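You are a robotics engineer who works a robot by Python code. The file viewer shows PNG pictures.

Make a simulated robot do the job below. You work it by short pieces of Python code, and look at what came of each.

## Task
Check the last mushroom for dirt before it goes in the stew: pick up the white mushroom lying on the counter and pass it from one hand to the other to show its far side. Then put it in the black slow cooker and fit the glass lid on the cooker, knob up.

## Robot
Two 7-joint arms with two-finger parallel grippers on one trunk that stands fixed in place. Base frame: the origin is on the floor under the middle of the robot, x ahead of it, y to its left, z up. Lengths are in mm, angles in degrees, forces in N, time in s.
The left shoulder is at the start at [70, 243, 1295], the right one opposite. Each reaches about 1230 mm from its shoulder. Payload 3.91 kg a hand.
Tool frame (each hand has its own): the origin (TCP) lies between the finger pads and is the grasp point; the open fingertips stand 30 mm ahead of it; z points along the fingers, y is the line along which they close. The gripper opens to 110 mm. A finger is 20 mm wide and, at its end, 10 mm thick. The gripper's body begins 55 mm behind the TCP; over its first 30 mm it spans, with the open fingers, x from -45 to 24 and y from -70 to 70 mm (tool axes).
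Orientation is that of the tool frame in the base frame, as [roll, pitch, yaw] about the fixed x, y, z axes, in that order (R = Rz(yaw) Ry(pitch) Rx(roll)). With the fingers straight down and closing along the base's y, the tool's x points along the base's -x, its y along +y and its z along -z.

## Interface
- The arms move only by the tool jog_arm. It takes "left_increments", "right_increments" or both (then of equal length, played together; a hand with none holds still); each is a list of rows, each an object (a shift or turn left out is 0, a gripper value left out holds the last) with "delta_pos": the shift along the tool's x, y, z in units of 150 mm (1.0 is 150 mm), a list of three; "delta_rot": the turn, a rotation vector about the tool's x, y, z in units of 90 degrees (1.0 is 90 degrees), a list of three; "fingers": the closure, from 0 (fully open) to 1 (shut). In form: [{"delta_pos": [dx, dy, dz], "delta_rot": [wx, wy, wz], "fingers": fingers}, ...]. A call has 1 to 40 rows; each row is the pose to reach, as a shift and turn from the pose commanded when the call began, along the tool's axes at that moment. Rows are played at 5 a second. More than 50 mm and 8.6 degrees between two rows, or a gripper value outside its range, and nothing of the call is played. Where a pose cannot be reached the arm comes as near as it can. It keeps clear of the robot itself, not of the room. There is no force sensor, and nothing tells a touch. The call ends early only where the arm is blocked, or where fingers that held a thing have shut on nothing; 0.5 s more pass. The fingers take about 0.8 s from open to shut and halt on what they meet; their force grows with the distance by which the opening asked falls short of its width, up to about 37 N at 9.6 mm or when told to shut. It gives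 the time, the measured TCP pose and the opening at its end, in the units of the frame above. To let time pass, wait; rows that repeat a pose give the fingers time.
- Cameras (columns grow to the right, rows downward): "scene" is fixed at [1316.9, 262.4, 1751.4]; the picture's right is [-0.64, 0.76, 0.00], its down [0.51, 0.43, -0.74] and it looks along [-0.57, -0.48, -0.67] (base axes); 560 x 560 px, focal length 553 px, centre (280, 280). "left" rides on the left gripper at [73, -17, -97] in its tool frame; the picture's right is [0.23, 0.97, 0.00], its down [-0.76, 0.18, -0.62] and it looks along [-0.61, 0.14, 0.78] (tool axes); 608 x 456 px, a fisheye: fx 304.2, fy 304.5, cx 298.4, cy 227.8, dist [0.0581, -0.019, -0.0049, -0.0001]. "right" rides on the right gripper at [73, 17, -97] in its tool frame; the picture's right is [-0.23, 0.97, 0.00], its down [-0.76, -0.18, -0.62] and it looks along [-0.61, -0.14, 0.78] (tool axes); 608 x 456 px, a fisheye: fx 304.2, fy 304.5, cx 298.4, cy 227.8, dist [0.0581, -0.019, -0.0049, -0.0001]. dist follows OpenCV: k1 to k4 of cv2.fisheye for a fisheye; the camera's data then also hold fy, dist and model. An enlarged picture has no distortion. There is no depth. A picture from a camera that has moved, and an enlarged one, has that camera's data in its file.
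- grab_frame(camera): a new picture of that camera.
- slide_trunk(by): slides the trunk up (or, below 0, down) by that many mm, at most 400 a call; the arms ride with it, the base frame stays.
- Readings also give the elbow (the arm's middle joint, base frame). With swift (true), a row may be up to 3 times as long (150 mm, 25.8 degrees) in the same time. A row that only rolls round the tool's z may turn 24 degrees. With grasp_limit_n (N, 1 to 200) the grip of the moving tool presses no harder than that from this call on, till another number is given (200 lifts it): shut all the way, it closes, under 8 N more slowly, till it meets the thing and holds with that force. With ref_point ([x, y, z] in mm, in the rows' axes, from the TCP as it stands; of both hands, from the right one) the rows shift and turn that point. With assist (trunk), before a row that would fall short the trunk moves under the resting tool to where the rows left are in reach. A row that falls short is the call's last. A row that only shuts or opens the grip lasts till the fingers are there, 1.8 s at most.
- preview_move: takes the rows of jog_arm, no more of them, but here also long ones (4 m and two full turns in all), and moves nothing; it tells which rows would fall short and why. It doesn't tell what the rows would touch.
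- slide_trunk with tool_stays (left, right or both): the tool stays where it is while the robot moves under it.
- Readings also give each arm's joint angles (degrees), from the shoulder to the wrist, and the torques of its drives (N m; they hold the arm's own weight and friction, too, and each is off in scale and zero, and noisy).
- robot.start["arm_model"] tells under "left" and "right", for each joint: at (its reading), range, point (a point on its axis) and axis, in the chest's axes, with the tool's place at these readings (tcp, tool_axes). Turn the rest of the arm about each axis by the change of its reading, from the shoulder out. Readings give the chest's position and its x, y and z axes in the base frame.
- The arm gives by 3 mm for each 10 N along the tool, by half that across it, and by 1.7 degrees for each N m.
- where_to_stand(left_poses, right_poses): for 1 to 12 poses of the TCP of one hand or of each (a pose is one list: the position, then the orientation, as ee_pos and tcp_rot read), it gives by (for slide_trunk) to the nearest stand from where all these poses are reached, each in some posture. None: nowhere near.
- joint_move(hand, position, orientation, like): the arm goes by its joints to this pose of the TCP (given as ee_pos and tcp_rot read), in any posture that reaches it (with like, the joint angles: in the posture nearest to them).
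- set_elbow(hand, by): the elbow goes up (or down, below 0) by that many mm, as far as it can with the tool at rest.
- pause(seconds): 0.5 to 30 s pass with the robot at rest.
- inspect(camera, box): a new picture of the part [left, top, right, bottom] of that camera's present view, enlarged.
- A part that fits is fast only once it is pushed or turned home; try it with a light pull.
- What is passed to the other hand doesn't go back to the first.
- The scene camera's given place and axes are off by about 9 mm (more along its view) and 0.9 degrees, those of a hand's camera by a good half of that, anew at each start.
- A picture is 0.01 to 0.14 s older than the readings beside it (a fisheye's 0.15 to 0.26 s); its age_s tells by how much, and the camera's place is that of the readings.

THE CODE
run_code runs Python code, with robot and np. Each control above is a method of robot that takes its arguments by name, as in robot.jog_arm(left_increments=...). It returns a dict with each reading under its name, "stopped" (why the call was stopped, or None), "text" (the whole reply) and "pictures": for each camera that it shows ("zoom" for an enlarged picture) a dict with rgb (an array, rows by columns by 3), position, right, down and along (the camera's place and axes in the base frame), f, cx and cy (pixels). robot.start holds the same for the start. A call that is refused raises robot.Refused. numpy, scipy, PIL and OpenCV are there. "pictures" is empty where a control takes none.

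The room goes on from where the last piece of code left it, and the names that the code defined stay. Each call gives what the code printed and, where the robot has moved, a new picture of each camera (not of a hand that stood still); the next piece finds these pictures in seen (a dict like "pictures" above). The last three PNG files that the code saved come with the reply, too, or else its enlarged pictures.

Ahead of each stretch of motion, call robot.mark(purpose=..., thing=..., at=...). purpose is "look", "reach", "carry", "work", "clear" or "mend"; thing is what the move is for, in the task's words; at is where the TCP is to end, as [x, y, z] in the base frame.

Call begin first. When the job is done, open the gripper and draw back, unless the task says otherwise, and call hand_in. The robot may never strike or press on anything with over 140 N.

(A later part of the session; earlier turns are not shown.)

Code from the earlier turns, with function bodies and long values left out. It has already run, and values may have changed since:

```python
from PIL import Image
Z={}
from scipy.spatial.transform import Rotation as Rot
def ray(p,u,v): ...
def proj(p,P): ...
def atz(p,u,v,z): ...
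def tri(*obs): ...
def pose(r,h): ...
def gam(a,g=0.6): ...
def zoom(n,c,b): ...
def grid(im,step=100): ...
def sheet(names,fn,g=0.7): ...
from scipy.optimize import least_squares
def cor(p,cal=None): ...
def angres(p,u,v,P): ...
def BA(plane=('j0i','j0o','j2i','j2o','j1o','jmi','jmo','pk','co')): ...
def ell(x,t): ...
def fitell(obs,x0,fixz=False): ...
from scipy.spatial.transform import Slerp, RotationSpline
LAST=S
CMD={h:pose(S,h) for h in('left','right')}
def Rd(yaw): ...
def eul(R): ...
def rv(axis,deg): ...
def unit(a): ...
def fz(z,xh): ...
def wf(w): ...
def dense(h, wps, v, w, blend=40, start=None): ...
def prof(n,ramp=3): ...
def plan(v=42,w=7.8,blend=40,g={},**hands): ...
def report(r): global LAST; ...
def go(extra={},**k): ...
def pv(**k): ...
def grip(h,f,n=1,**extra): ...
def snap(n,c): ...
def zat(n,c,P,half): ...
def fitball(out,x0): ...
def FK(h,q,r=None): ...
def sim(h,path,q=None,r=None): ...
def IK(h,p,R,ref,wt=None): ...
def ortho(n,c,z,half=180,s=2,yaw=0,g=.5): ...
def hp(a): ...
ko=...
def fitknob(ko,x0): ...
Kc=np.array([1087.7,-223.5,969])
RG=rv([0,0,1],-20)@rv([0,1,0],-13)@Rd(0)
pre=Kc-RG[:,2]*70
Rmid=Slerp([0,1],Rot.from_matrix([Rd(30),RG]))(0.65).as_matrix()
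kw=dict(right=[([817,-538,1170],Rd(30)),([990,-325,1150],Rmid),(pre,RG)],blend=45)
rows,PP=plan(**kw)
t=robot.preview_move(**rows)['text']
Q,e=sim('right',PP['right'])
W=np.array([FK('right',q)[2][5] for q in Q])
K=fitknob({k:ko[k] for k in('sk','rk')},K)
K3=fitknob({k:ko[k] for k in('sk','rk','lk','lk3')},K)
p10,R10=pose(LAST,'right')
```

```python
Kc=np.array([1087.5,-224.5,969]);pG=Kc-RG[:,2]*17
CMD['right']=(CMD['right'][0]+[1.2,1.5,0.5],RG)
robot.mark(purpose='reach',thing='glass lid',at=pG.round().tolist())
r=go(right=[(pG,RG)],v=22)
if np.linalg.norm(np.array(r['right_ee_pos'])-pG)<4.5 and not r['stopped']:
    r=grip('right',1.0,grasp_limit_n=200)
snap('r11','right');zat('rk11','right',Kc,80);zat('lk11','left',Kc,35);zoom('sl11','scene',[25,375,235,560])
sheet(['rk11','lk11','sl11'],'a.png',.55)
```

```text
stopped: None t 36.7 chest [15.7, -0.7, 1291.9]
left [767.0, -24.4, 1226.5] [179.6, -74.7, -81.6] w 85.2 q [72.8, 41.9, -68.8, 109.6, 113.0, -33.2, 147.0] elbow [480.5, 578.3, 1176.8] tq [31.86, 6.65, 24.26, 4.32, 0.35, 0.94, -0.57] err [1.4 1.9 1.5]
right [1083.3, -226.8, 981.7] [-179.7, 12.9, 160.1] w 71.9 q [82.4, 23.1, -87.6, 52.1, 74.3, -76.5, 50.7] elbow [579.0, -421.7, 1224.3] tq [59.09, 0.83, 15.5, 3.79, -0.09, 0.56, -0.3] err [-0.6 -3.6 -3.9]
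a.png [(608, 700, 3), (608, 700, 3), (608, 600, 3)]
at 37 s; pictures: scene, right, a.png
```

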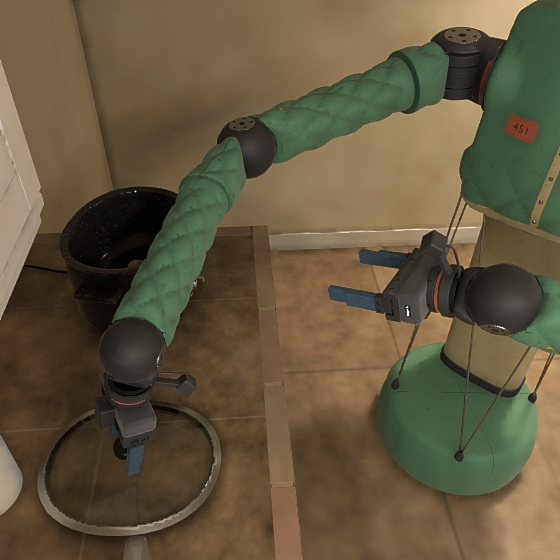

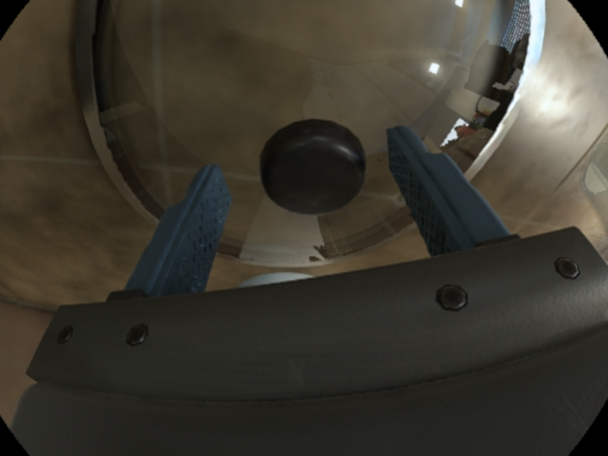

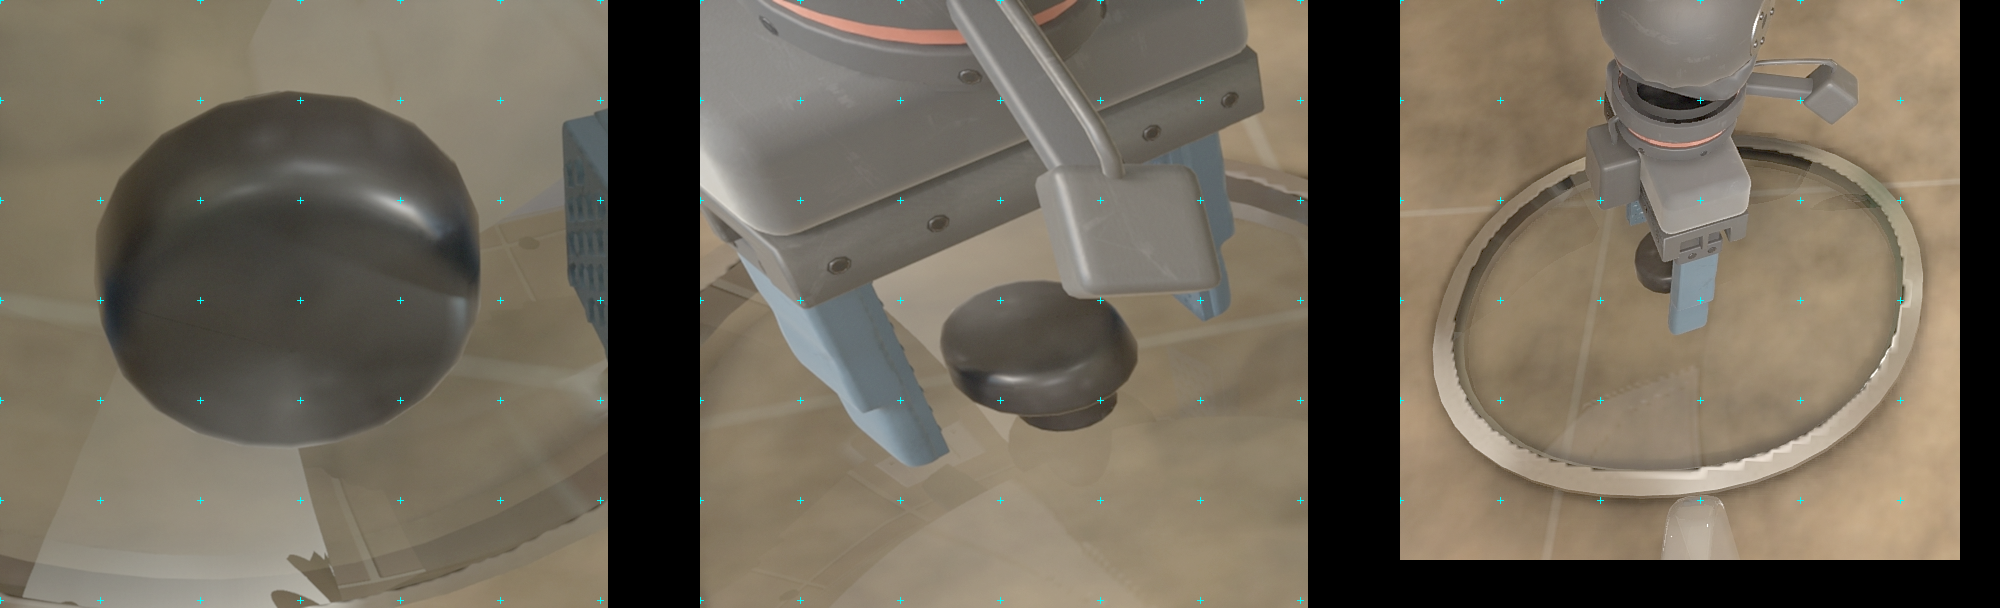

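```python
ko['rk11']=[(287,91),(355,97),(412,122),(455,163),(478,218),(480,285),(462,350),(415,404),(355,438),(287,447),(215,436),(150,400),(110,340),(95,255),(117,185),(165,133),(222,104)]
K4=fitknob({k:ko[k] for k in('sk','rk11')},K3)
p11,R11=pose(LAST,'right');print(R11.T@(K4[:3]-p11))
print(proj(cor('sl11'),[p11+R11@[sx*10,y,30] for sx,y in[(-1,-36),(-1,46),(1,46)]]))
o,d=ray(cor('rk11'),288,269);o=R11.T@(o-p11);d=R11.T@d
for z in(11,13,15):print(o+d*(z-o[2])/d[2])
```

```text
[1086.5 -225.4  964.1   11.3   10.4] [ 1.   0.3 -0.8 -0.6 -1.3 -0.7 -0.3  0.7  0.1  0.8  1.6  1.4  0.5  0.8
  0.9  0.8  0.2 -0.3 -0.  -0.1 -0.  -0.6 -1.  -1.2 -1.6 -1.  -0.2  0.2
  0.3]
[ 1.5  2.5 17.7]
[[233.  227.6]
 [275.8 336.8]
 [309.7 325.6]]
[ 7.3  4.  11. ]
[ 6.3  3.9 13. ]
[ 5.3  3.8 15. ]
at 37 s; pictures: none, as the robot has not moved
```

```python
print('lk11 pred',proj(cor('lk11'),[p11+R11@[10,36,30],p11+R11@[10,-36,30]]),'obs (250,451),(505,320)')
print('rk11 pred',proj(cor('rk11'),[p11+R11@[10,36,30],p11+R11@[-10,36,30]]),'obs (563,119),(568,277)')
off=np.array([[250,451],[505,320]])-proj(cor('lk11'),[p11+R11@[10,36,30],p11+R11@[10,-36,30]]);off=off.mean(0)
A=(cor('lk11'),339-off[0],348-off[1]);B=(cor('sk'),291+10,288+8);C=(cor('rk11'),288,269)
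for o_ in[(A,B),(A,C),(B,C),(A,B,C)]:
    X_,e=tri(*o_);print(X_,R11.T@(X_-p11),np.round(e,1))
for n,a,b in[('rk11',(95,262),(480,262)),('rk',(106,322),(467,322))]:
    o,d1=ray(cor(n),*a);_,d2=ray(cor(n),*b);s_=np.sin(np.arccos(d1@d2)/2)
    print(n,[(D,o+unit(d1+d2)*D/2/s_) for D in(40,41,42)])
```

```text
lk11 pred [[267.2 450.1]
 [512.2 322.8]] obs (250,451),(505,320)
rk11 pred [[563.2 107. ]
 [569.3 268.6]] obs (563,119),(568,277)
[1086.3 -223.8  963. ] [ 2.4  3.9 18.6] [0.7 0.7]
[1087.2 -224.4  961.1] [ 1.9  3.7 20.7] [0.5 0.5]
[1085.9 -224.5  962.3] [ 2.7  3.2 19.3] [0.5 0.5]
[1086.1 -224.   962.5] [ 2.6  3.6 19.1] [0.8 0.7 0.5]
rk11 [(40, array([1082.4, -222.6,  965.3])), (41, array([1084.1, -223.4,  963.1])), (42, array([1085.7, -224.2,  960.8]))]
rk [(40, array([1083.2, -223.2,  974.2])), (41, array([1085.1, -224.3,  970.9])), (42, array([1087. , -225.3,  967.5]))]
at 37 s; pictures: none, as the robot has not moved
```

```python
d=np.array([2.2,2.8,0.6])
tg=CMD['right'][0]+RG@d
robot.mark(purpose='reach',thing='glass lid',at=(p11+RG@d).round().tolist())
r=robot.jog_arm(right_increments=[{'delta_pos':(d/150).tolist(),'fingers':wf(55)},{'delta_pos':(d/150).tolist(),'fingers':1.0}],grasp_limit_n=200)
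CMD['right']=(tg,RG);report(r)
snap('r12','right');zat('rk12','right',Kc,80);zat('lk12','left',Kc,35);zoom('sl12','scene',[25,375,235,560])
sheet(['rk12','lk12','sl12'],'a.png',.55)
```

```text
stopped: None t 38.1 chest [15.7, -0.5, 1291.9]
left [767.2, -24.2, 1226.4] [179.6, -74.7, -81.5] w 85.2 q [72.8, 41.9, -68.8, 109.6, 113.0, -33.2, 147.0] elbow [480.5, 578.3, 1176.8] tq [30.85, 7.01, 23.7, 4.72, 0.23, 0.93, -0.43] err [1.6 2.1 1.4]
right [1080.1, -223.3, 982.7] [-179.7, 12.9, 160.1] w 43.7 q [82.2, 23.2, -87.5, 52.6, 74.1, -76.7, 51.1] elbow [576.3, -420.6, 1224.3] tq [58.74, 0.47, 14.73, 4.67, 0.08, 0.14, -0.09] err [-2.9 -3.4 -1.8]
a.png [(608, 700, 3), (608, 700, 3), (608, 600, 3)]
at 38 s; pictures: scene, right, a.png
```

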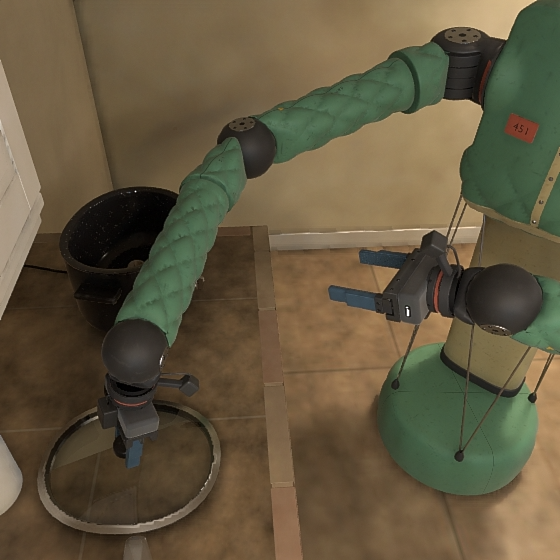

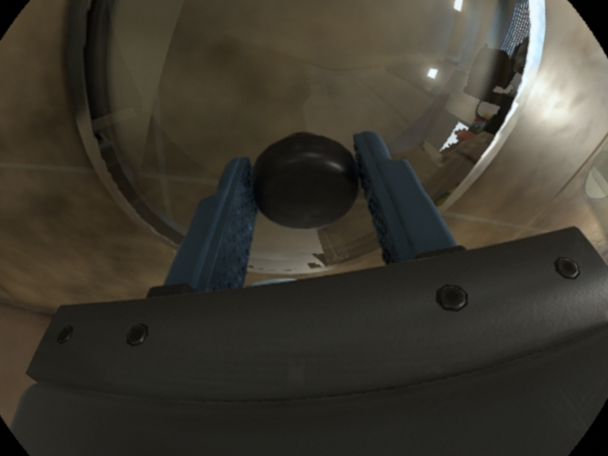

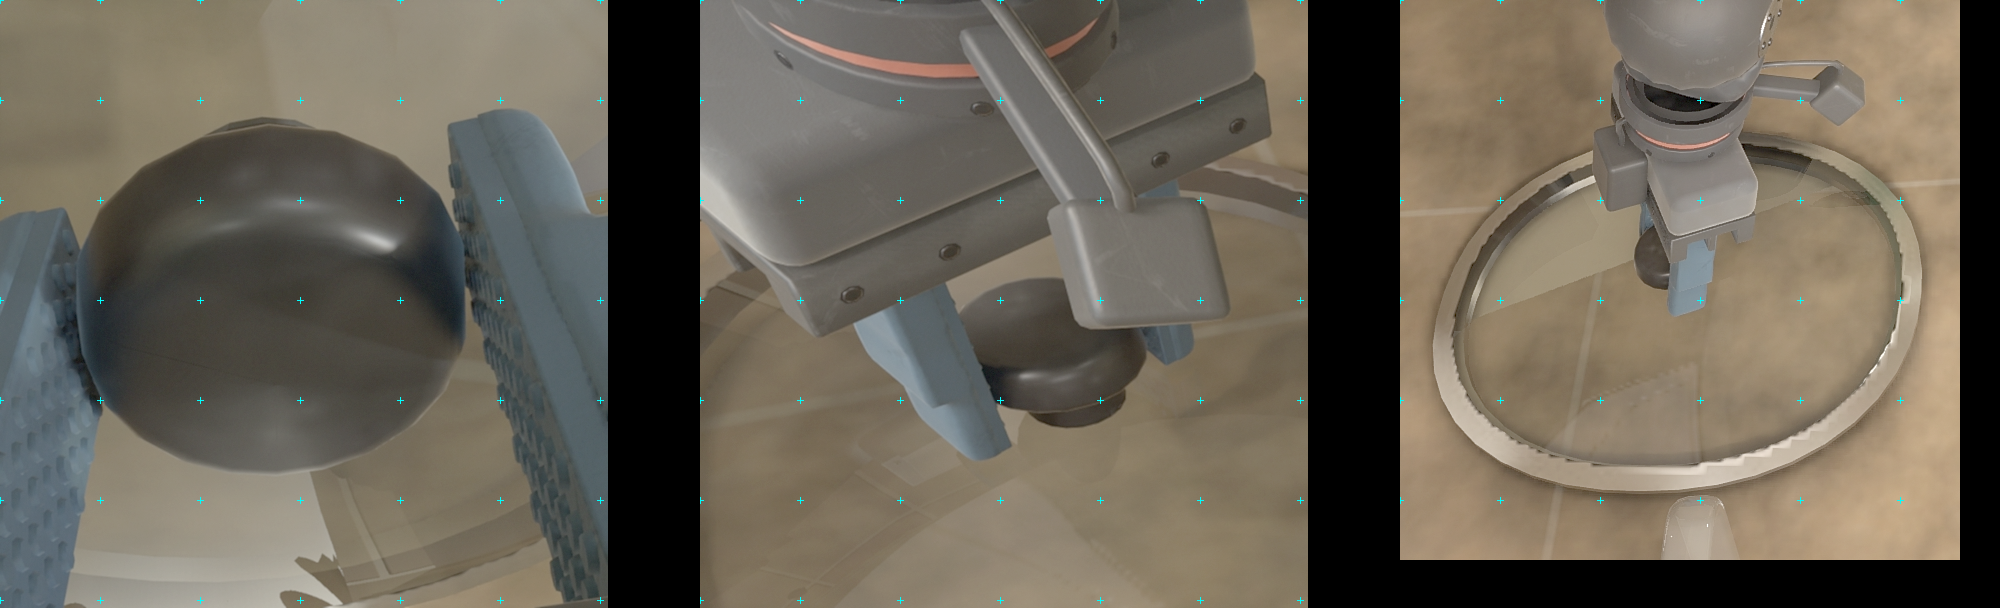

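```python
p12,R12=pose(LAST,'right')
CMD['right']=(CMD['right'][0]+[-1.5,-1.8,-1.0],RG)
L0=np.array([1085.5,-225.5,915.]);offT=p12-L0
def lidpose(x,y,z,yaw):
    Rz=rv([0,0,1],yaw);return (np.array([x,y,z])+Rz@offT,Rz@RG)
kw=dict(right=[lidpose(1074,-216,975,0),lidpose(1030,-225,1145,28),lidpose(813.3,-538.7,1122,81)],v=34,w=6.5,blend=60)
rows,PP=plan(**kw);t=robot.preview_move(**rows)['text'];print(t,len(PP['right']))
Q,e=sim('right',PP['right']);print(Q[-1])
W=np.array([FK('right',q)[2][5] for q in Q]);print(proj(cor('0scene'),W)[:,0].min())
if 'every row' in t:
    robot.mark(purpose='carry',thing='glass lid',at=PP['right'][-1][0].round().tolist())
    r=go(**kw)
    snap('r13','right');zoom('sc13','scene',[45,150,205,310]);zat('lc13','left',[814,-540,1100],90)
    sheet(['r13','sc13','lc13'],'a.png',.55)
```

```text
every row is in reach 22
[ 87.7  67.6 -77.8  89.1  97.3 -89.6 -39. ]
95.84798431388054
stopped: stopped in row 8 (right hand): the held thing left the tool; the commanded pose is now the measured one t 40.0 chest [13.5, 0.6, 1293.7]
left [766.5, -26.4, 1226.0] [179.6, -74.6, -81.5] w 85.2 q [72.6, 41.9, -68.8, 109.4, 113.1, -33.2, 146.7] elbow [477.9, 578.7, 1178.4] tq [31.56, 5.9, 24.29, 2.95, 0.41, 0.83, -0.61] err [ 0.9 -0.1  1. ]
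right [1033.2, -226.1, 1169.9] [179.8, 12.8, -178.6] w 0.0 q [90.9, 31.0, -83.1, 67.2, 80.3, -85.8, 34.5] elbow [550.4, -491.0, 1305.6] tq [55.42, -1.18, 17.75, 3.95, 0.03, 0.47, -0.16] err [0. 0. 0.]
time: 40.0
left_ee_pos: [766.5, -26.4, 1226.0]
left_tcp_rot: [179.6, -74.6, -81.5]
left_width: 85.2
left_joint angles: [72.6, 41.9, -68.8, 109.4, 113.1, -33.2, 146.7]
left_joint torques: [31.56, 5.9, 24.29, 2.95, 0.41, 0.83, -0.61]
left_elbow: [477.9, 578.7, 1178.4]
right_ee_pos: [1033.2, -226.1, 1169.9]
right_tcp_rot: [179.8, 12.8, -178.6]
right_width: 0.0
right_joint angles: [90.9, 31.0, -83.1, 67.2, 80.3, -85.8, 34.5]
right_joint torques: [55.42, -1.18, 17.75, 3.95, 0.03, 0.47, -0.16]
right_elbow: [550.4, -491.0, 1305.6]
right joints allow a turn about the tool's z of: [140.0, -200.0]
trunk travel left (down, up): [-739.0, 201.0]
chest position: [13.5, 0.6, 1293.7]
chest axes: [[0.9999, 0.0002, -0.0112], [-0.0002, 1.0, 0.0001], [0.0112, -0.0001, 0.9999]]
stopped in row 8 (right hand): the held thing left the tool; the commanded pose is now the measured one
a.png [(608, 700, 3), (608, 600, 3), (608, 700, 3)]
at 40 s; pictures: scene, right, a.png
```

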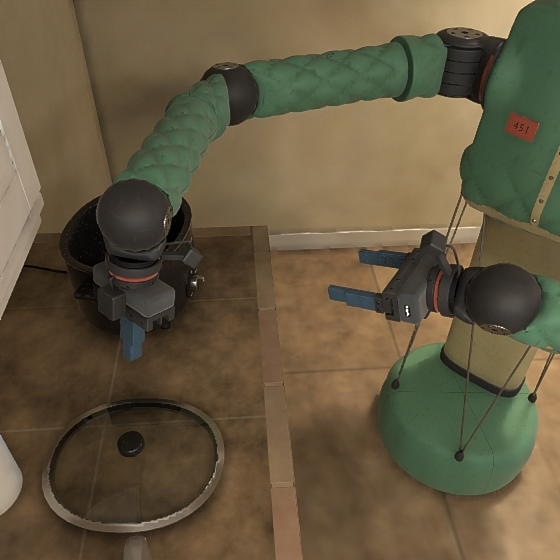

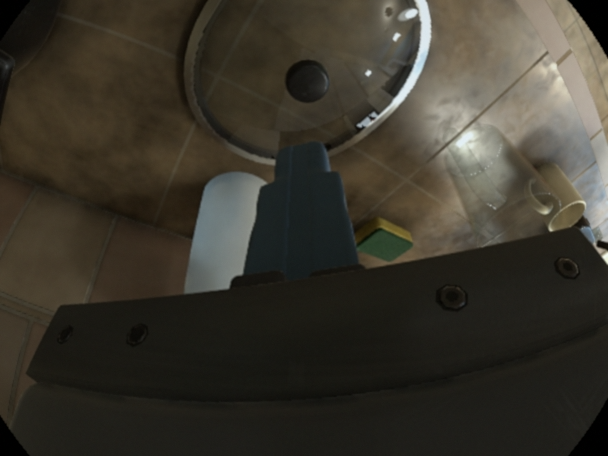

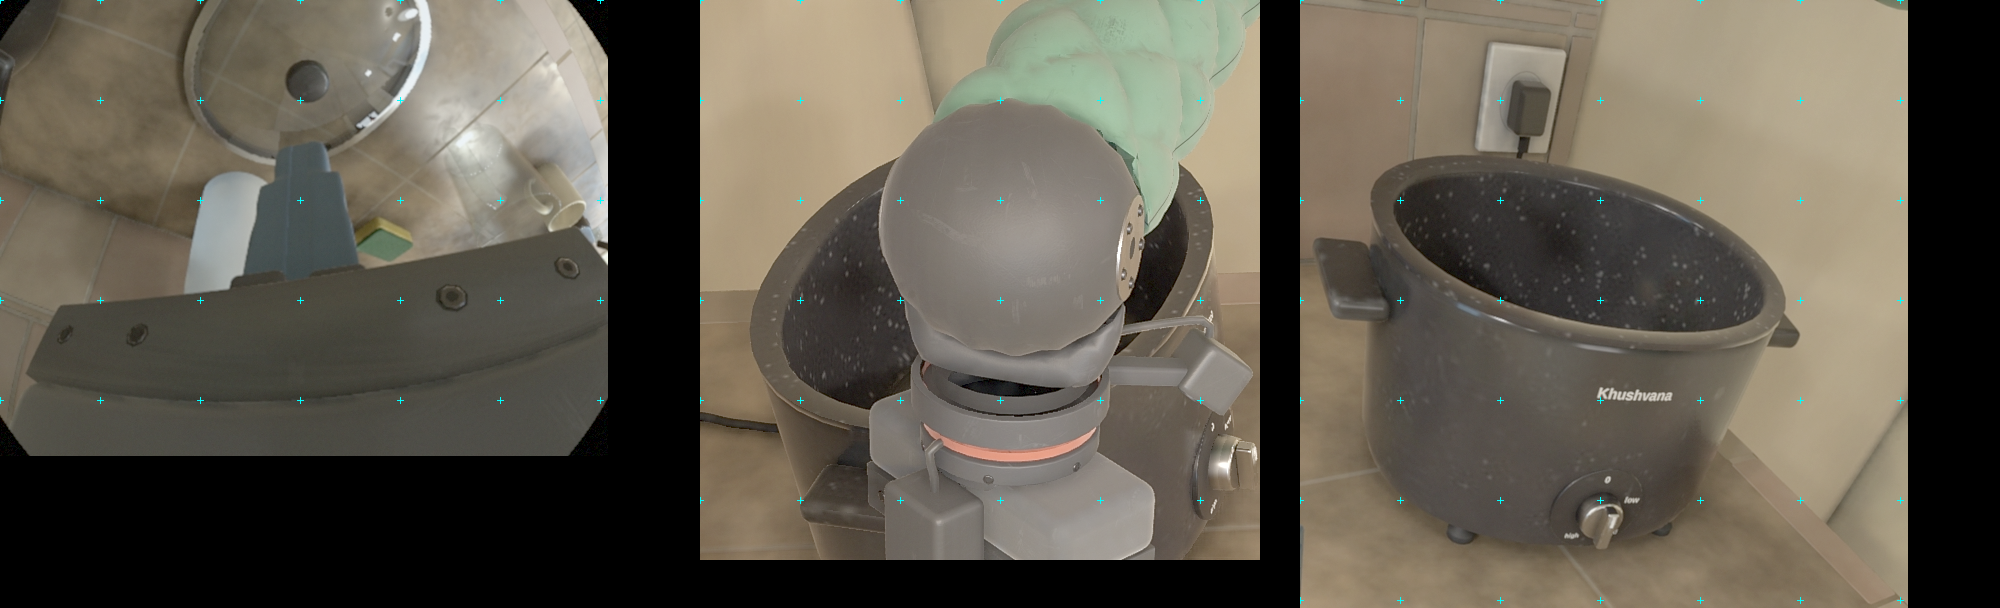

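```python
zoom('sk14','scene',[105,419,155,469]);zoom('sl14','scene',[25,375,235,560]);zat('lk14','left',[1080,-222,960],28);zat('rk14','right',[1080,-222,965],40)
sheet(['sk14','lk14','rk14'],'a.png',.5)
Image.fromarray(np.hstack([grid(ortho(n,[1079,-222],926,175,2,-51,.7),50) for n in('sl14','r13')])).save('o4.png')
print(r['text'][-300:])
```

```text
a.png [(608, 600, 3), (608, 700, 3), (608, 700, 3)]
s z of: [140.0, -200.0]
trunk travel left (down, up): [-739.0, 201.0]
chest position: [13.5, 0.6, 1293.7]
chest axes: [[0.9999, 0.0002, -0.0112], [-0.0002, 1.0, 0.0001], [0.0112, -0.0001, 0.9999]]
stopped in row 8 (right hand): the held thing left the tool; the commanded pose is now the measured one
at 40 s; pictures: a.png, o4.png
```

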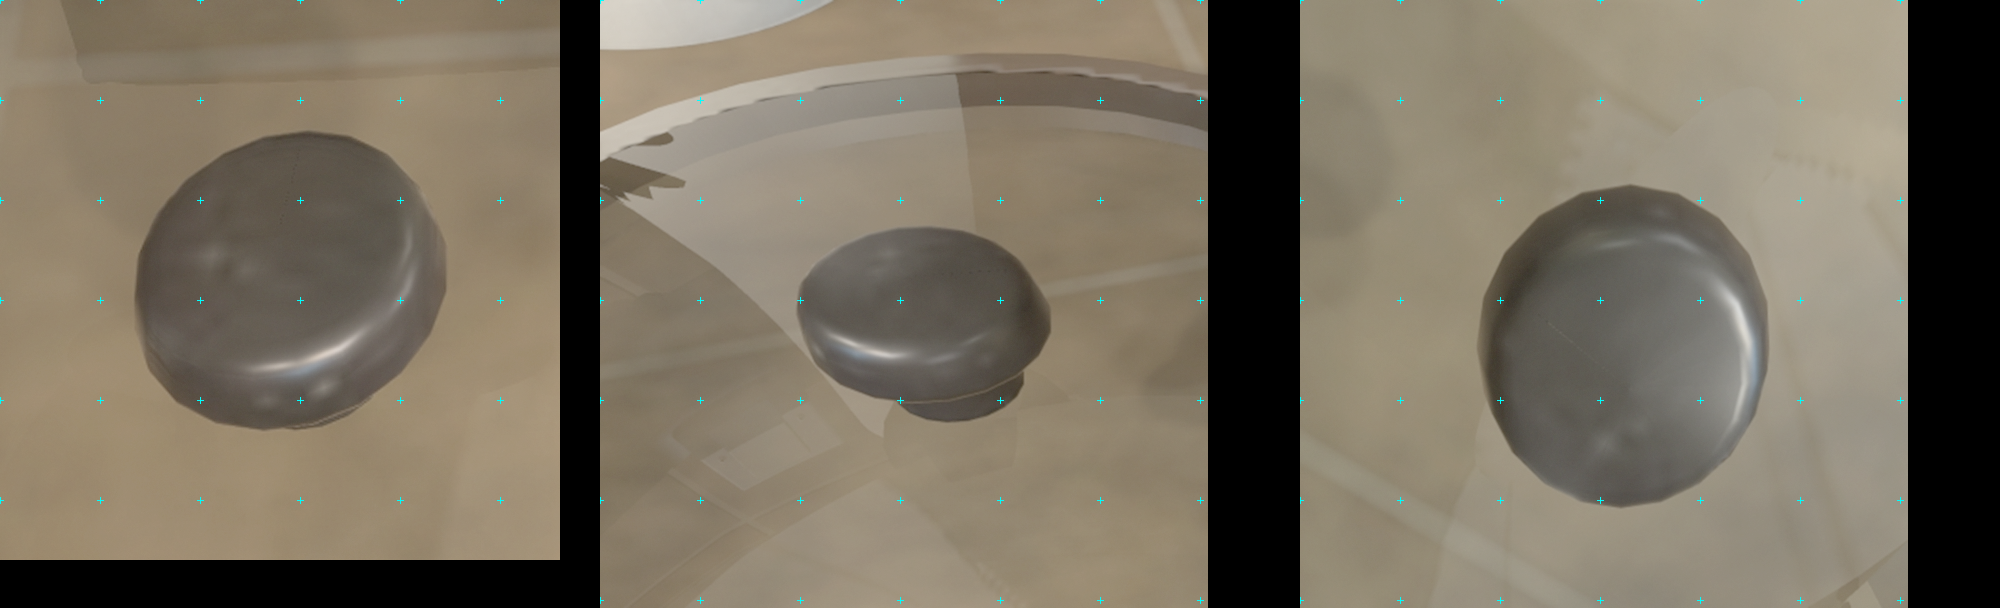

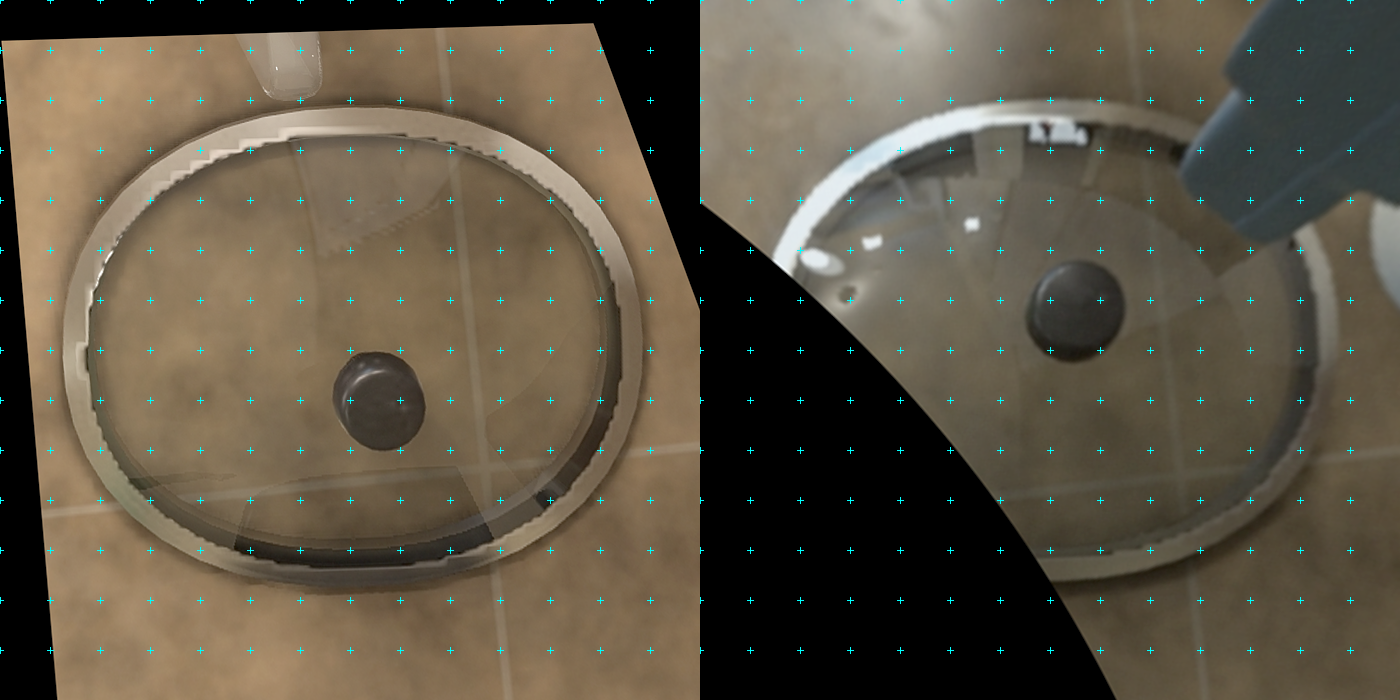

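View /workdir/runs/start0/o4.png

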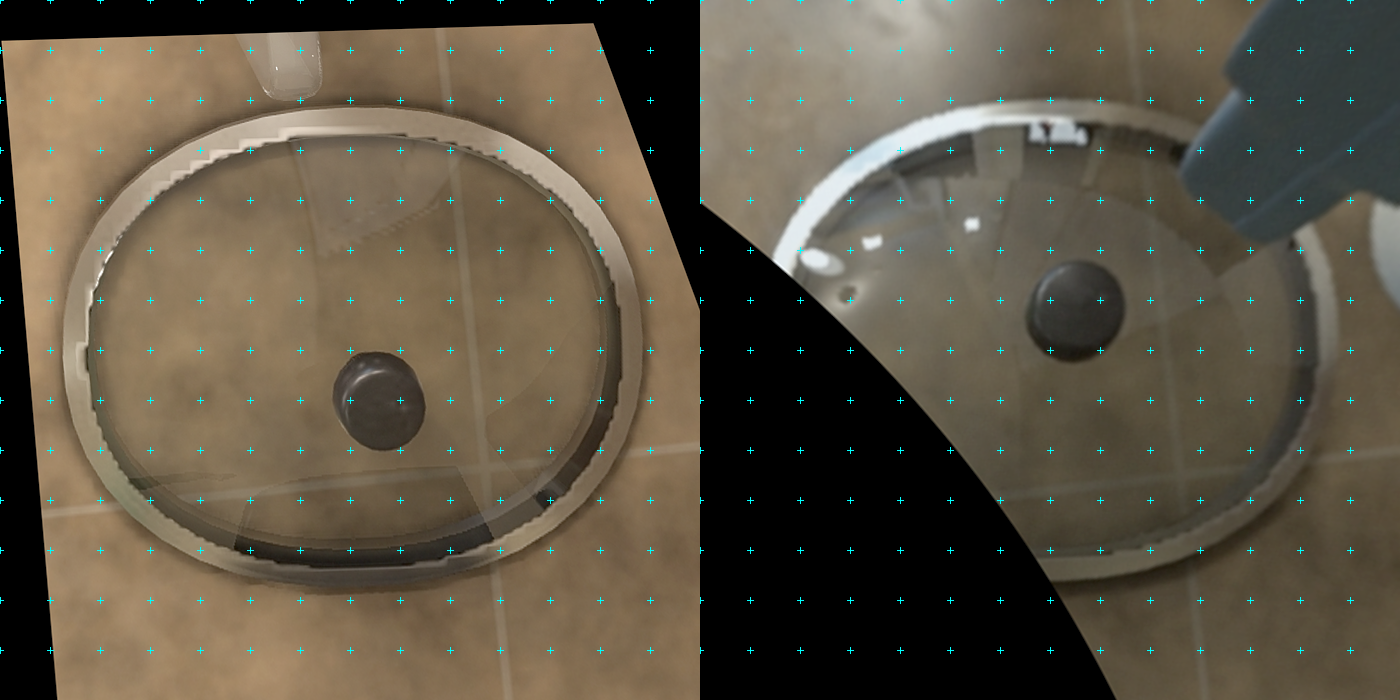

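```python
from scipy.spatial import ConvexHull
neck={'lk':[(335,240),(360,232),(410,246),(437,268)],'lk8':[(302,405),(345,419),(400,406),(421,380)],'lk3':[(225,388),(270,384),(320,355),(333,325)],'sk':[(305,437),(340,428),(368,409)]}
tt=np.linspace(0,2*np.pi,90,endpoint=False)
def circ(c,r,z): return np.stack([c[0]+r*np.cos(tt),c[1]+r*np.sin(tt),c[2]+z+0*tt],1)
def silres(p,C,pts):
    uv=proj(p,C);h=ConvexHull(uv);sc_=np.dot(C.mean(0)-p['position'],p['along'])/p['f']
    return (np.array(pts)@h.equations[:,:2].T+h.equations[:,2]).max(1)*sc_
names=list(ko);CP={n:cor(n) for n in names}
def head(c,s): return np.vstack([circ(c,s[0],0),circ(c,s[1],s[2]),circ(c,s[3],s[4]),circ(c,s[7],s[8])])
def f(x):
    s=x[:9];r=[]
    for i,n in enumerate(names):
        c=x[9:12]+x[12+3*i:15+3*i]
        r+=list(silres(CP[n],head(c,s),ko[n])/.25)
        if n in neck:r+=list(silres(CP[n],circ(c,s[5],s[6]),neck[n])/.25)
    return np.r_[r,x[12:]/2,(s-s0)/10]
s0=np.array([21,20,8,16,12,11,-16,19,-3.])
sol=least_squares(f,np.r_[s0,1087,-224,963,np.zeros(3*len(names))]);KS=sol.x[:9]
print('profile r0,r1,z1,r2,z2,rneck,zneck,r3,z3',KS,'centre',sol.x[9:12],sol.cost,len(sol.fun))
for i,n in enumerate(names):print(n,sol.x[12+3*i:15+3*i])
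def fitpos(n,pts,c0):
    p=cor(n);s=least_squares(lambda c:silres(p,head(c,KS),pts),c0);return s.x,np.abs(s.fun).max()
k12=[(270,125),(330,129),(385,152),(430,188),(460,235),(466,300),(455,365),(412,425),(345,463),(275,474),(205,464),(140,428),(95,365),(77,290),(97,215),(150,160),(205,136)]
c,e=fitpos('rk12',k12,sol.x[9:12]);print('ring in tool at grip',R12.T@(c-p12),c,e)
c,e=fitpos('rk11',ko['rk11'],sol.x[9:12]);print('before',R11.T@(c-p11),c,e)
```

```text
profile r0,r1,z1,r2,z2,rneck,zneck,r3,z3 [ 21.6  20.4   8.5  18.5  11.7  11.8 -16.2  19.3  -1.7] centre [1088.6 -223.9  962.8] 39.143281636936294 119
sk [-0.8 -0.2  2. ]
lk8 [ 0.4 -0.2 -3.2]
lk3 [0.3 2.1 1.3]
lk [1.  2.  2.8]
rk [ 0.  -2.4  1.4]
rk11 [-0.8 -1.2 -4.2]
ring in tool at grip [-2.6 -1.3 20.1] [1086.2 -227.   963.7] 0.45980423398914927
before [ 1.6  3.2 23.4] [1087.8 -225.1  958.5] 0.24339860674157382
at 40 s; pictures: none, as the robot has not moved
```

```python
Kr=np.array([1081,-222.8,963.])
RG=rv([0,0,1],-15)@rv([0,1,0],-6)@Rd(0)
pre=Kr-RG[:,2]*42
kw=dict(right=[(Kr-RG[:,2]*85,RG),(pre,RG)],v=28,w=6)
rows,PP=plan(**kw)
for x in rows['right_increments']:x['fingers']=wf(66)
t=robot.preview_move(**rows)['text'];print(t,len(PP['right']))
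if 'every row' in t:
    robot.mark(purpose='mend',thing='glass lid',at=pre.round().tolist())
    r=robot.jog_arm(**rows,grasp_limit_n=200);CMD['right']=PP['right'][-1];report(r);print(r['text'][-300:])
    zat('rk15','right',Kr,70);zat('lk15','left',Kr,35);zat('sk15','scene',Kr+[0,0,15],40)
    sheet(['rk15','lk15','sk15'],'a.png',.55)
```

```text
every row is in reach 9
stopped: None t 42.1 chest [14.1, -0.4, 1290.8]
left [765.0, -26.1, 1226.1] [179.5, -74.7, -81.5] w 85.2 q [72.9, 41.9, -68.8, 109.6, 113.0, -33.2, 147.1] elbow [481.7, 578.9, 1177.1] tq [31.74, 5.34, 23.57, 3.89, 0.29, 0.8, -0.64] err [-0.6  0.2  1.1]
right [1075.2, -220.4, 1005.5] [179.9, 6.0, 164.9] w 65.5 q [83.3, 22.0, -85.4, 49.3, 79.6, -82.5, 42.6] elbow [581.0, -412.6, 1236.5] tq [59.31, 0.23, 14.77, 4.85, 0.01, 0.45, -0.19] err [-1.6  1.3  0.7]
4.85, 0.01, 0.45, -0.19]
right_elbow: [581.0, -412.6, 1236.5]
right joints allow a turn about the tool's z of: [130.0, -210.0]
trunk travel left (down, up): [-739.0, 201.0]
chest position: [14.1, -0.4, 1290.8]
chest axes: [[0.9999, 0.0001, -0.0119], [-0.0001, 1.0, -0.0005], [0.0119, 0.0005, 0.9999]]
a.png [(608, 700, 3), (608, 700, 3), (608, 600, 3)]
at 42 s; pictures: scene, right, a.png
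```

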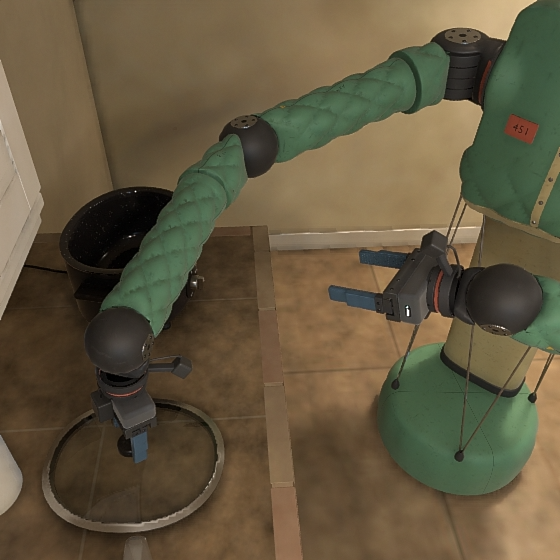

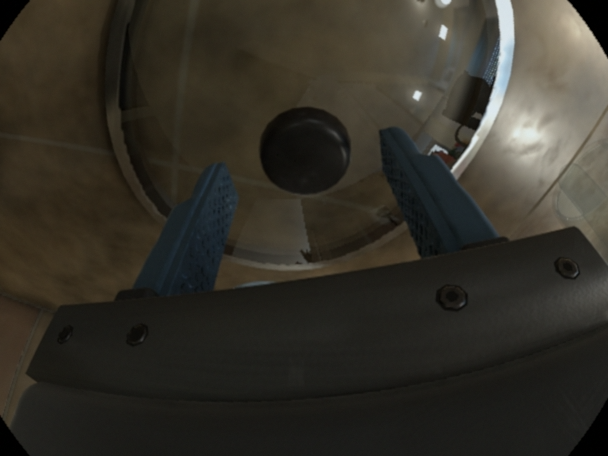

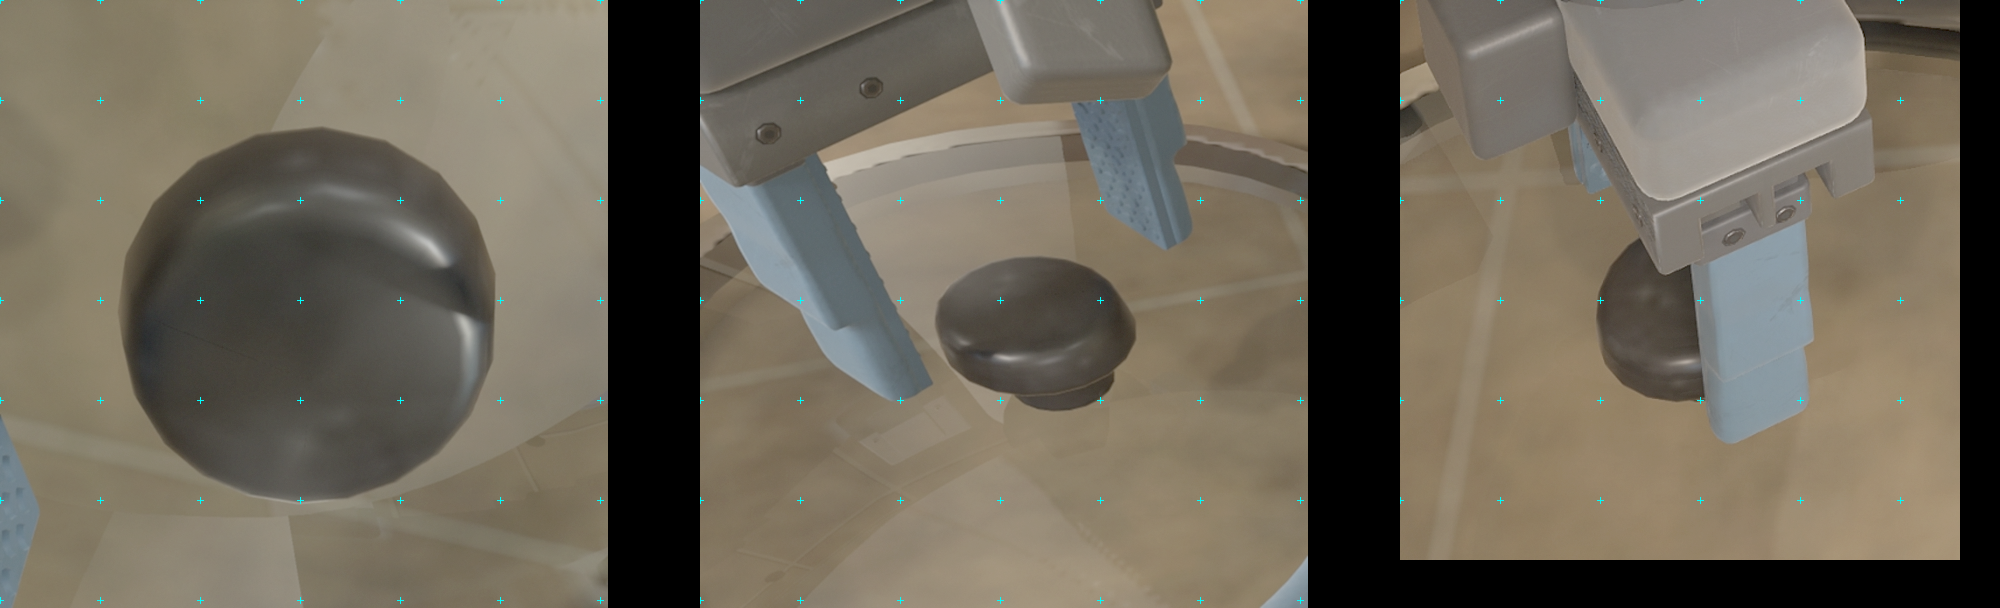

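```python
k15=[(322,127),(387,140),(440,170),(477,218),(495,275),(492,357),(472,412),(430,462),(365,494),(297,502),(225,486),(165,444),(132,385),(118,310),(125,258),(153,203),(200,160),(260,134)]
p15,R15=pose(LAST,'right')
c,e=fitpos('rk15',k15,Kr);ring15=R15.T@(c-p15);print('ring in tool',ring15,c,e)
off=(np.array([[234,384],[467,250]])-proj(cor('lk15'),[p15+R15@[10,33.2,30],p15+R15@[10,-33.2,30]]));print(off);off=off.mean(0)
l15=np.array([(335,256),(388,267),(420,297),(437,330),(420,365),(372,390),(320,395),(265,380),(236,330),(243,295),(285,263)])-off
s=least_squares(lambda c:np.r_[silres(cor('rk15'),head(c,KS),k15),silres(cor('lk15'),head(c,KS),l15)],Kr);print(R15.T@(s.x-p15),np.abs(s.fun).max())
print(proj(cor('sk15'),[p15+R15@[-10,42.7,30],p15+R15@[10,42.7,30],p15+R15@[-10,-33.2,30]]),'obs (325,446),(410,410),(190,194)')
```

```text
ring in tool [-0.6 -0.3 43.4] [1080.1 -222.   962.4] 0.25331609143938805
[[-9.4 -4.3]
 [-5.7 -5.2]]
[-1.6 -0.5 47.3] 1.3927328447690732
[[336.1 450.2]
 [422.5 408.8]
 [200.4 199.4]] obs (325,446),(410,410),(190,194)
at 42 s; pictures: none, as the robot has not moved
```

```python
tg=CMD['right'][0]+RG@[-1.2,-0.4,29.5]
robot.mark(purpose='mend',thing='glass lid',at=tg.round().tolist())
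r=go(right=[(tg,RG)],v=14)
zat('rk16','right',Kr,80)
r=grip('right',1.0,n=3,grasp_limit_n=200)
snap('r17','right');zat('rk17','right',Kr,80);zat('lk17','left',Kr,35);zoom('sl17','scene',[25,375,235,560])
sheet(['rk16','rk17','lk17'],'a.png',.55)
```

```text
stopped: None t 43.4 chest [14.1, 1.2, 1289.6]
left [764.5, -25.8, 1226.4] [179.7, -74.7, -81.6] w 85.2 q [72.8, 41.9, -68.7, 109.5, 113.0, -33.3, 147.0] elbow [480.0, 578.5, 1178.0] tq [31.92, 5.47, 24.17, 3.78, 0.46, 0.62, -0.59] err [-1.1  0.5  1.4]
right [1080.2, -220.9, 976.1] [179.8, 6.0, 165.0] w 65.5 q [81.5, 20.9, -85.0, 46.8, 78.8, -80.8, 41.4] elbow [583.9, -402.1, 1219.3] tq [54.43, -0.34, 11.87, 4.26, 0.04, 0.51, -0.14] err [-0.6  2.3  0.5]
stopped: None t 44.5 chest [13.6, 1.0, 1289.6]
left [764.7, -25.9, 1226.3] [179.7, -74.7, -81.6] w 85.2 q [72.8, 41.9, -68.7, 109.4, 113.1, -33.3, 146.9] elbow [480.0, 578.5, 1178.0] tq [32.0, 6.44, 24.11, 4.13, 0.29, 0.79, -0.48] err [-0.9  0.4  1.3]
right [1079.9, -221.4, 978.4] [179.3, 6.2, 165.1] w 43.7 q [81.4, 21.0, -84.7, 46.8, 78.9, -80.5, 41.0] elbow [585.5, -402.0, 1219.9] tq [49.04, -2.53, 9.5, 4.46, 0.26, 0.71, -0.02] err [-0.9  1.8  2.8]
a.png [(608, 700, 3), (608, 700, 3), (608, 700, 3)]
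at 45 s; pictures: scene, right
```

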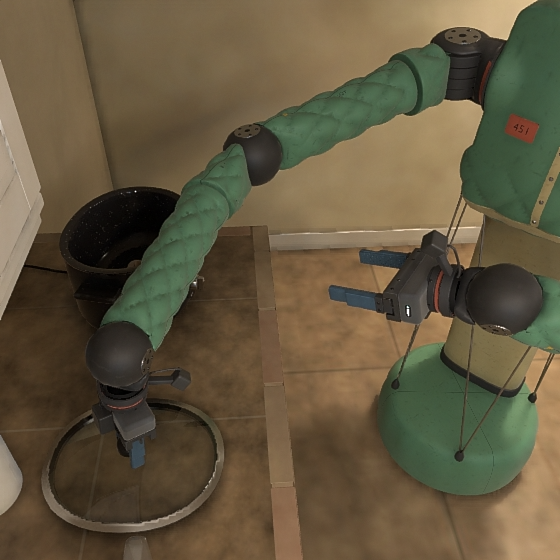

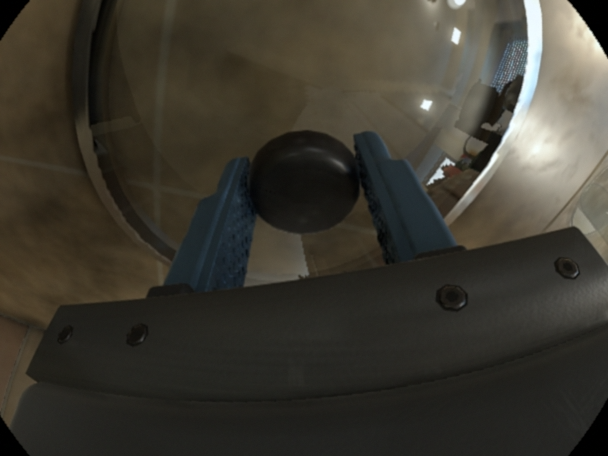

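```python
p17,R17=pose(LAST,'right');C17=CMD['right'][0].copy()
tg=CMD['right'][0]+[0,0,14]
robot.mark(purpose='carry',thing='glass lid',at=tg.round().tolist())
rows,PP=plan(right=[(tg,RG)],v=5)
for x in rows['right_increments']:x['fingers']=1.0
r=robot.jog_arm(**rows);CMD['right']=PP['right'][-1] if not r['stopped'] else pose(r,'right');report(r)
snap('r18','right');zoom('rk18','right',[225,100,385,260]);zat('lk18','left',Kr,35);zoom('sl18','scene',[25,375,235,560])
sheet(['r17','r18'],'g1.png',.55);sheet(['lk17','lk18','sl18'],'g2.png',.55)
```

```text
stopped: None t 46.6 chest [16.0, 1.0, 1293.6]
left [765.1, -26.2, 1226.2] [179.6, -74.7, -81.5] w 85.2 q [72.7, 42.0, -68.8, 109.6, 112.9, -33.1, 146.9] elbow [482.9, 579.3, 1178.9] tq [30.87, 6.31, 23.6, 4.03, 0.32, 0.87, -0.64] err [-0.5  0.1  1.2]
right [1080.0, -222.1, 988.0] [-179.9, 6.1, 165.1] w 43.7 q [82.2, 21.4, -85.6, 47.8, 79.1, -81.1, 41.8] elbow [583.8, -402.7, 1227.6] tq [63.41, 0.29, 15.08, 5.05, -0.12, 0.51, -0.13] err [-0.8  1.1 -1.6]
g1.png [(456, 700, 3), (456, 700, 3)]
g2.png [(608, 700, 3), (608, 700, 3), (608, 600, 3)]
at 47 s; pictures: scene, right, g1.png, g2.png
```

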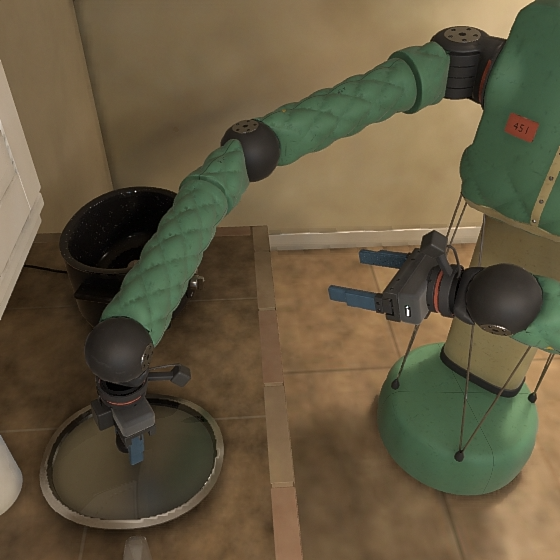

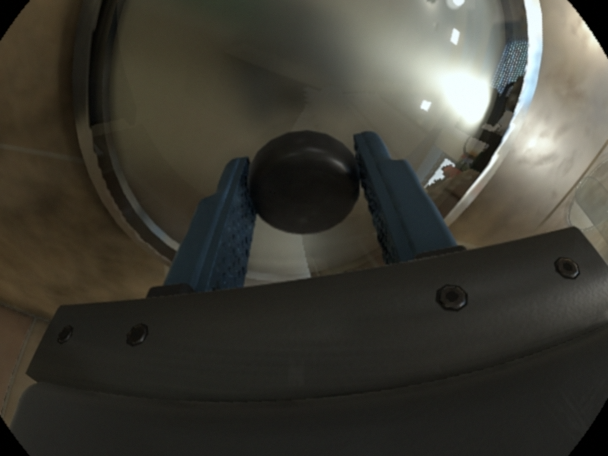

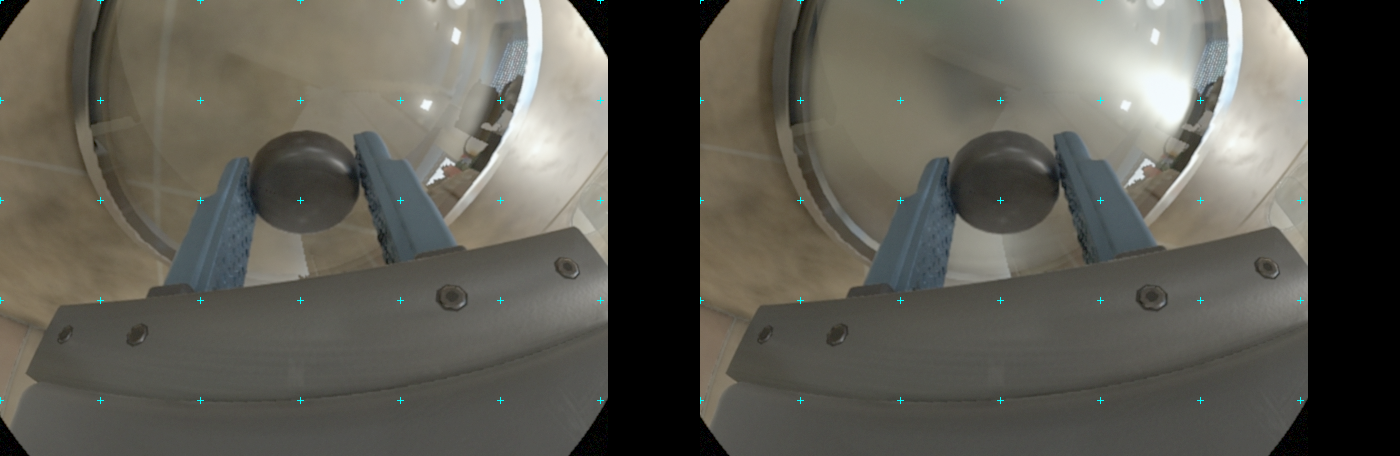

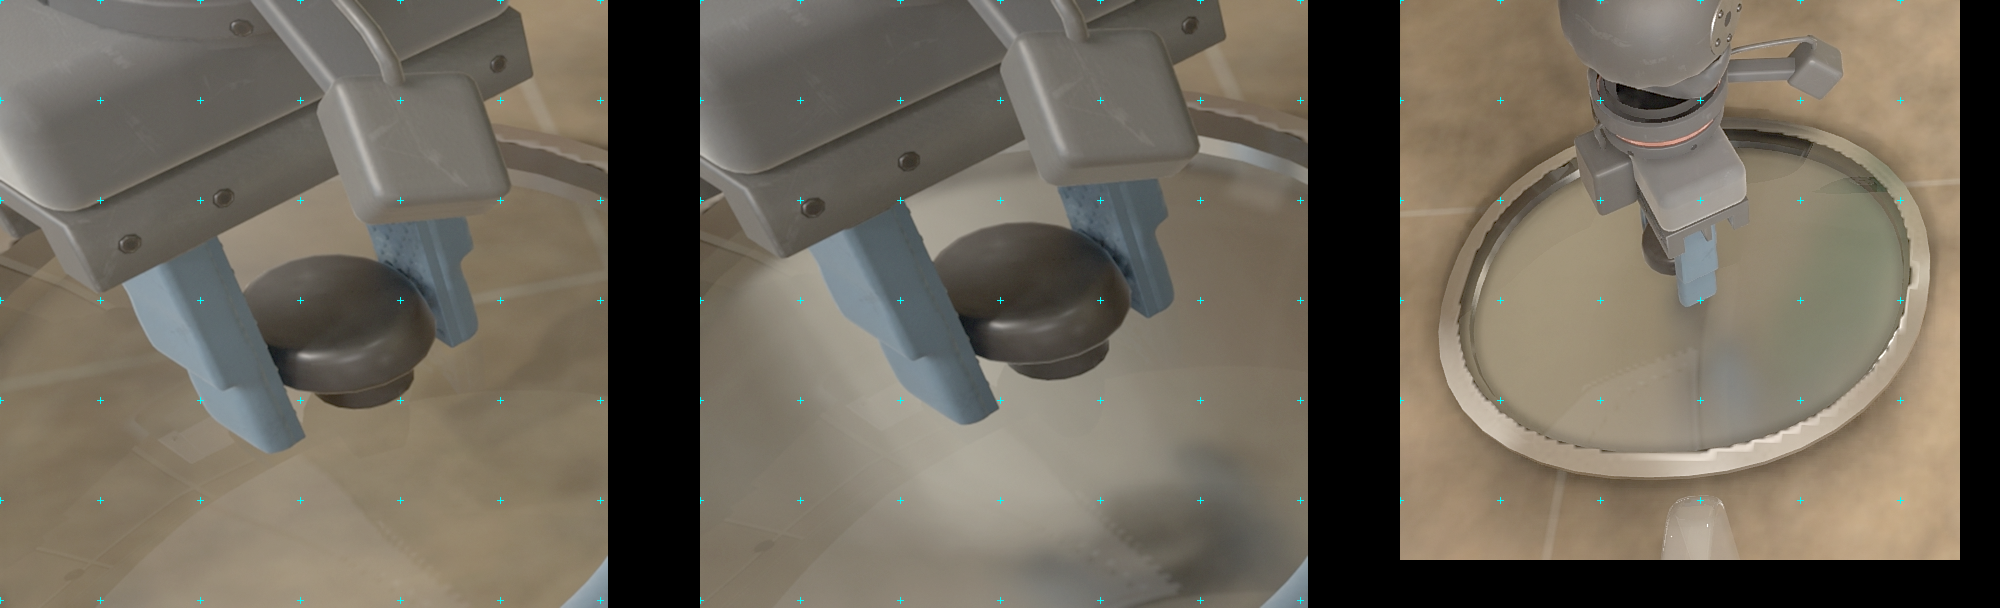

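```python
L0=np.array([1080.5,-222.5,915.]);offT=np.array([1080.3,-221.9,978.0])-L0
def gohold(**kw):
    rows,PP=plan(**kw)
    for x in rows['right_increments']:x['fingers']=1.0
    t=robot.preview_move(**rows)['text'];print(t,len(PP['right']))
    assert 'every row' in t
    r=robot.jog_arm(**rows);CMD['right']=PP['right'][-1] if not r['stopped'] else pose(r,'right');report(r);return r
w2=lidpose(1025,-232,1135,28)
robot.mark(purpose='carry',thing='glass lid',at=w2[0].round().tolist())
r=gohold(right=[lidpose(1070,-217,972,0),w2],v=15,w=3,blend=40)
snap('r19','right');zoom('rk19','right',[225,100,385,260])
sheet(['rk18','rk19','r19'],'g3.png',.55)
```

```text
every row is in reach 18
stopped: None t 50.5 chest [14.9, 0.7, 1290.4]
left [766.3, -25.9, 1226.8] [179.6, -74.6, -81.5] w 85.2 q [72.9, 41.9, -68.7, 109.6, 113.0, -33.3, 147.1] elbow [484.6, 579.6, 1177.8] tq [32.2, 6.56, 23.29, 3.51, 0.36, 1.0, -0.53] err [0.7 0.4 1.8]
right [1024.2, -231.6, 1198.5] [-180.0, 6.1, -166.9] w 43.7 q [92.6, 29.7, -81.8, 63.5, 85.1, -93.3, 20.6] elbow [560.5, -477.9, 1319.1] tq [60.19, -1.5, 18.89, 3.6, 0.22, 0.52, -0.22] err [-0.3 -0.   0.5]
g3.png [(608, 700, 3), (608, 700, 3), (608, 700, 3)]
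at 51 s; pictures: scene, right
```

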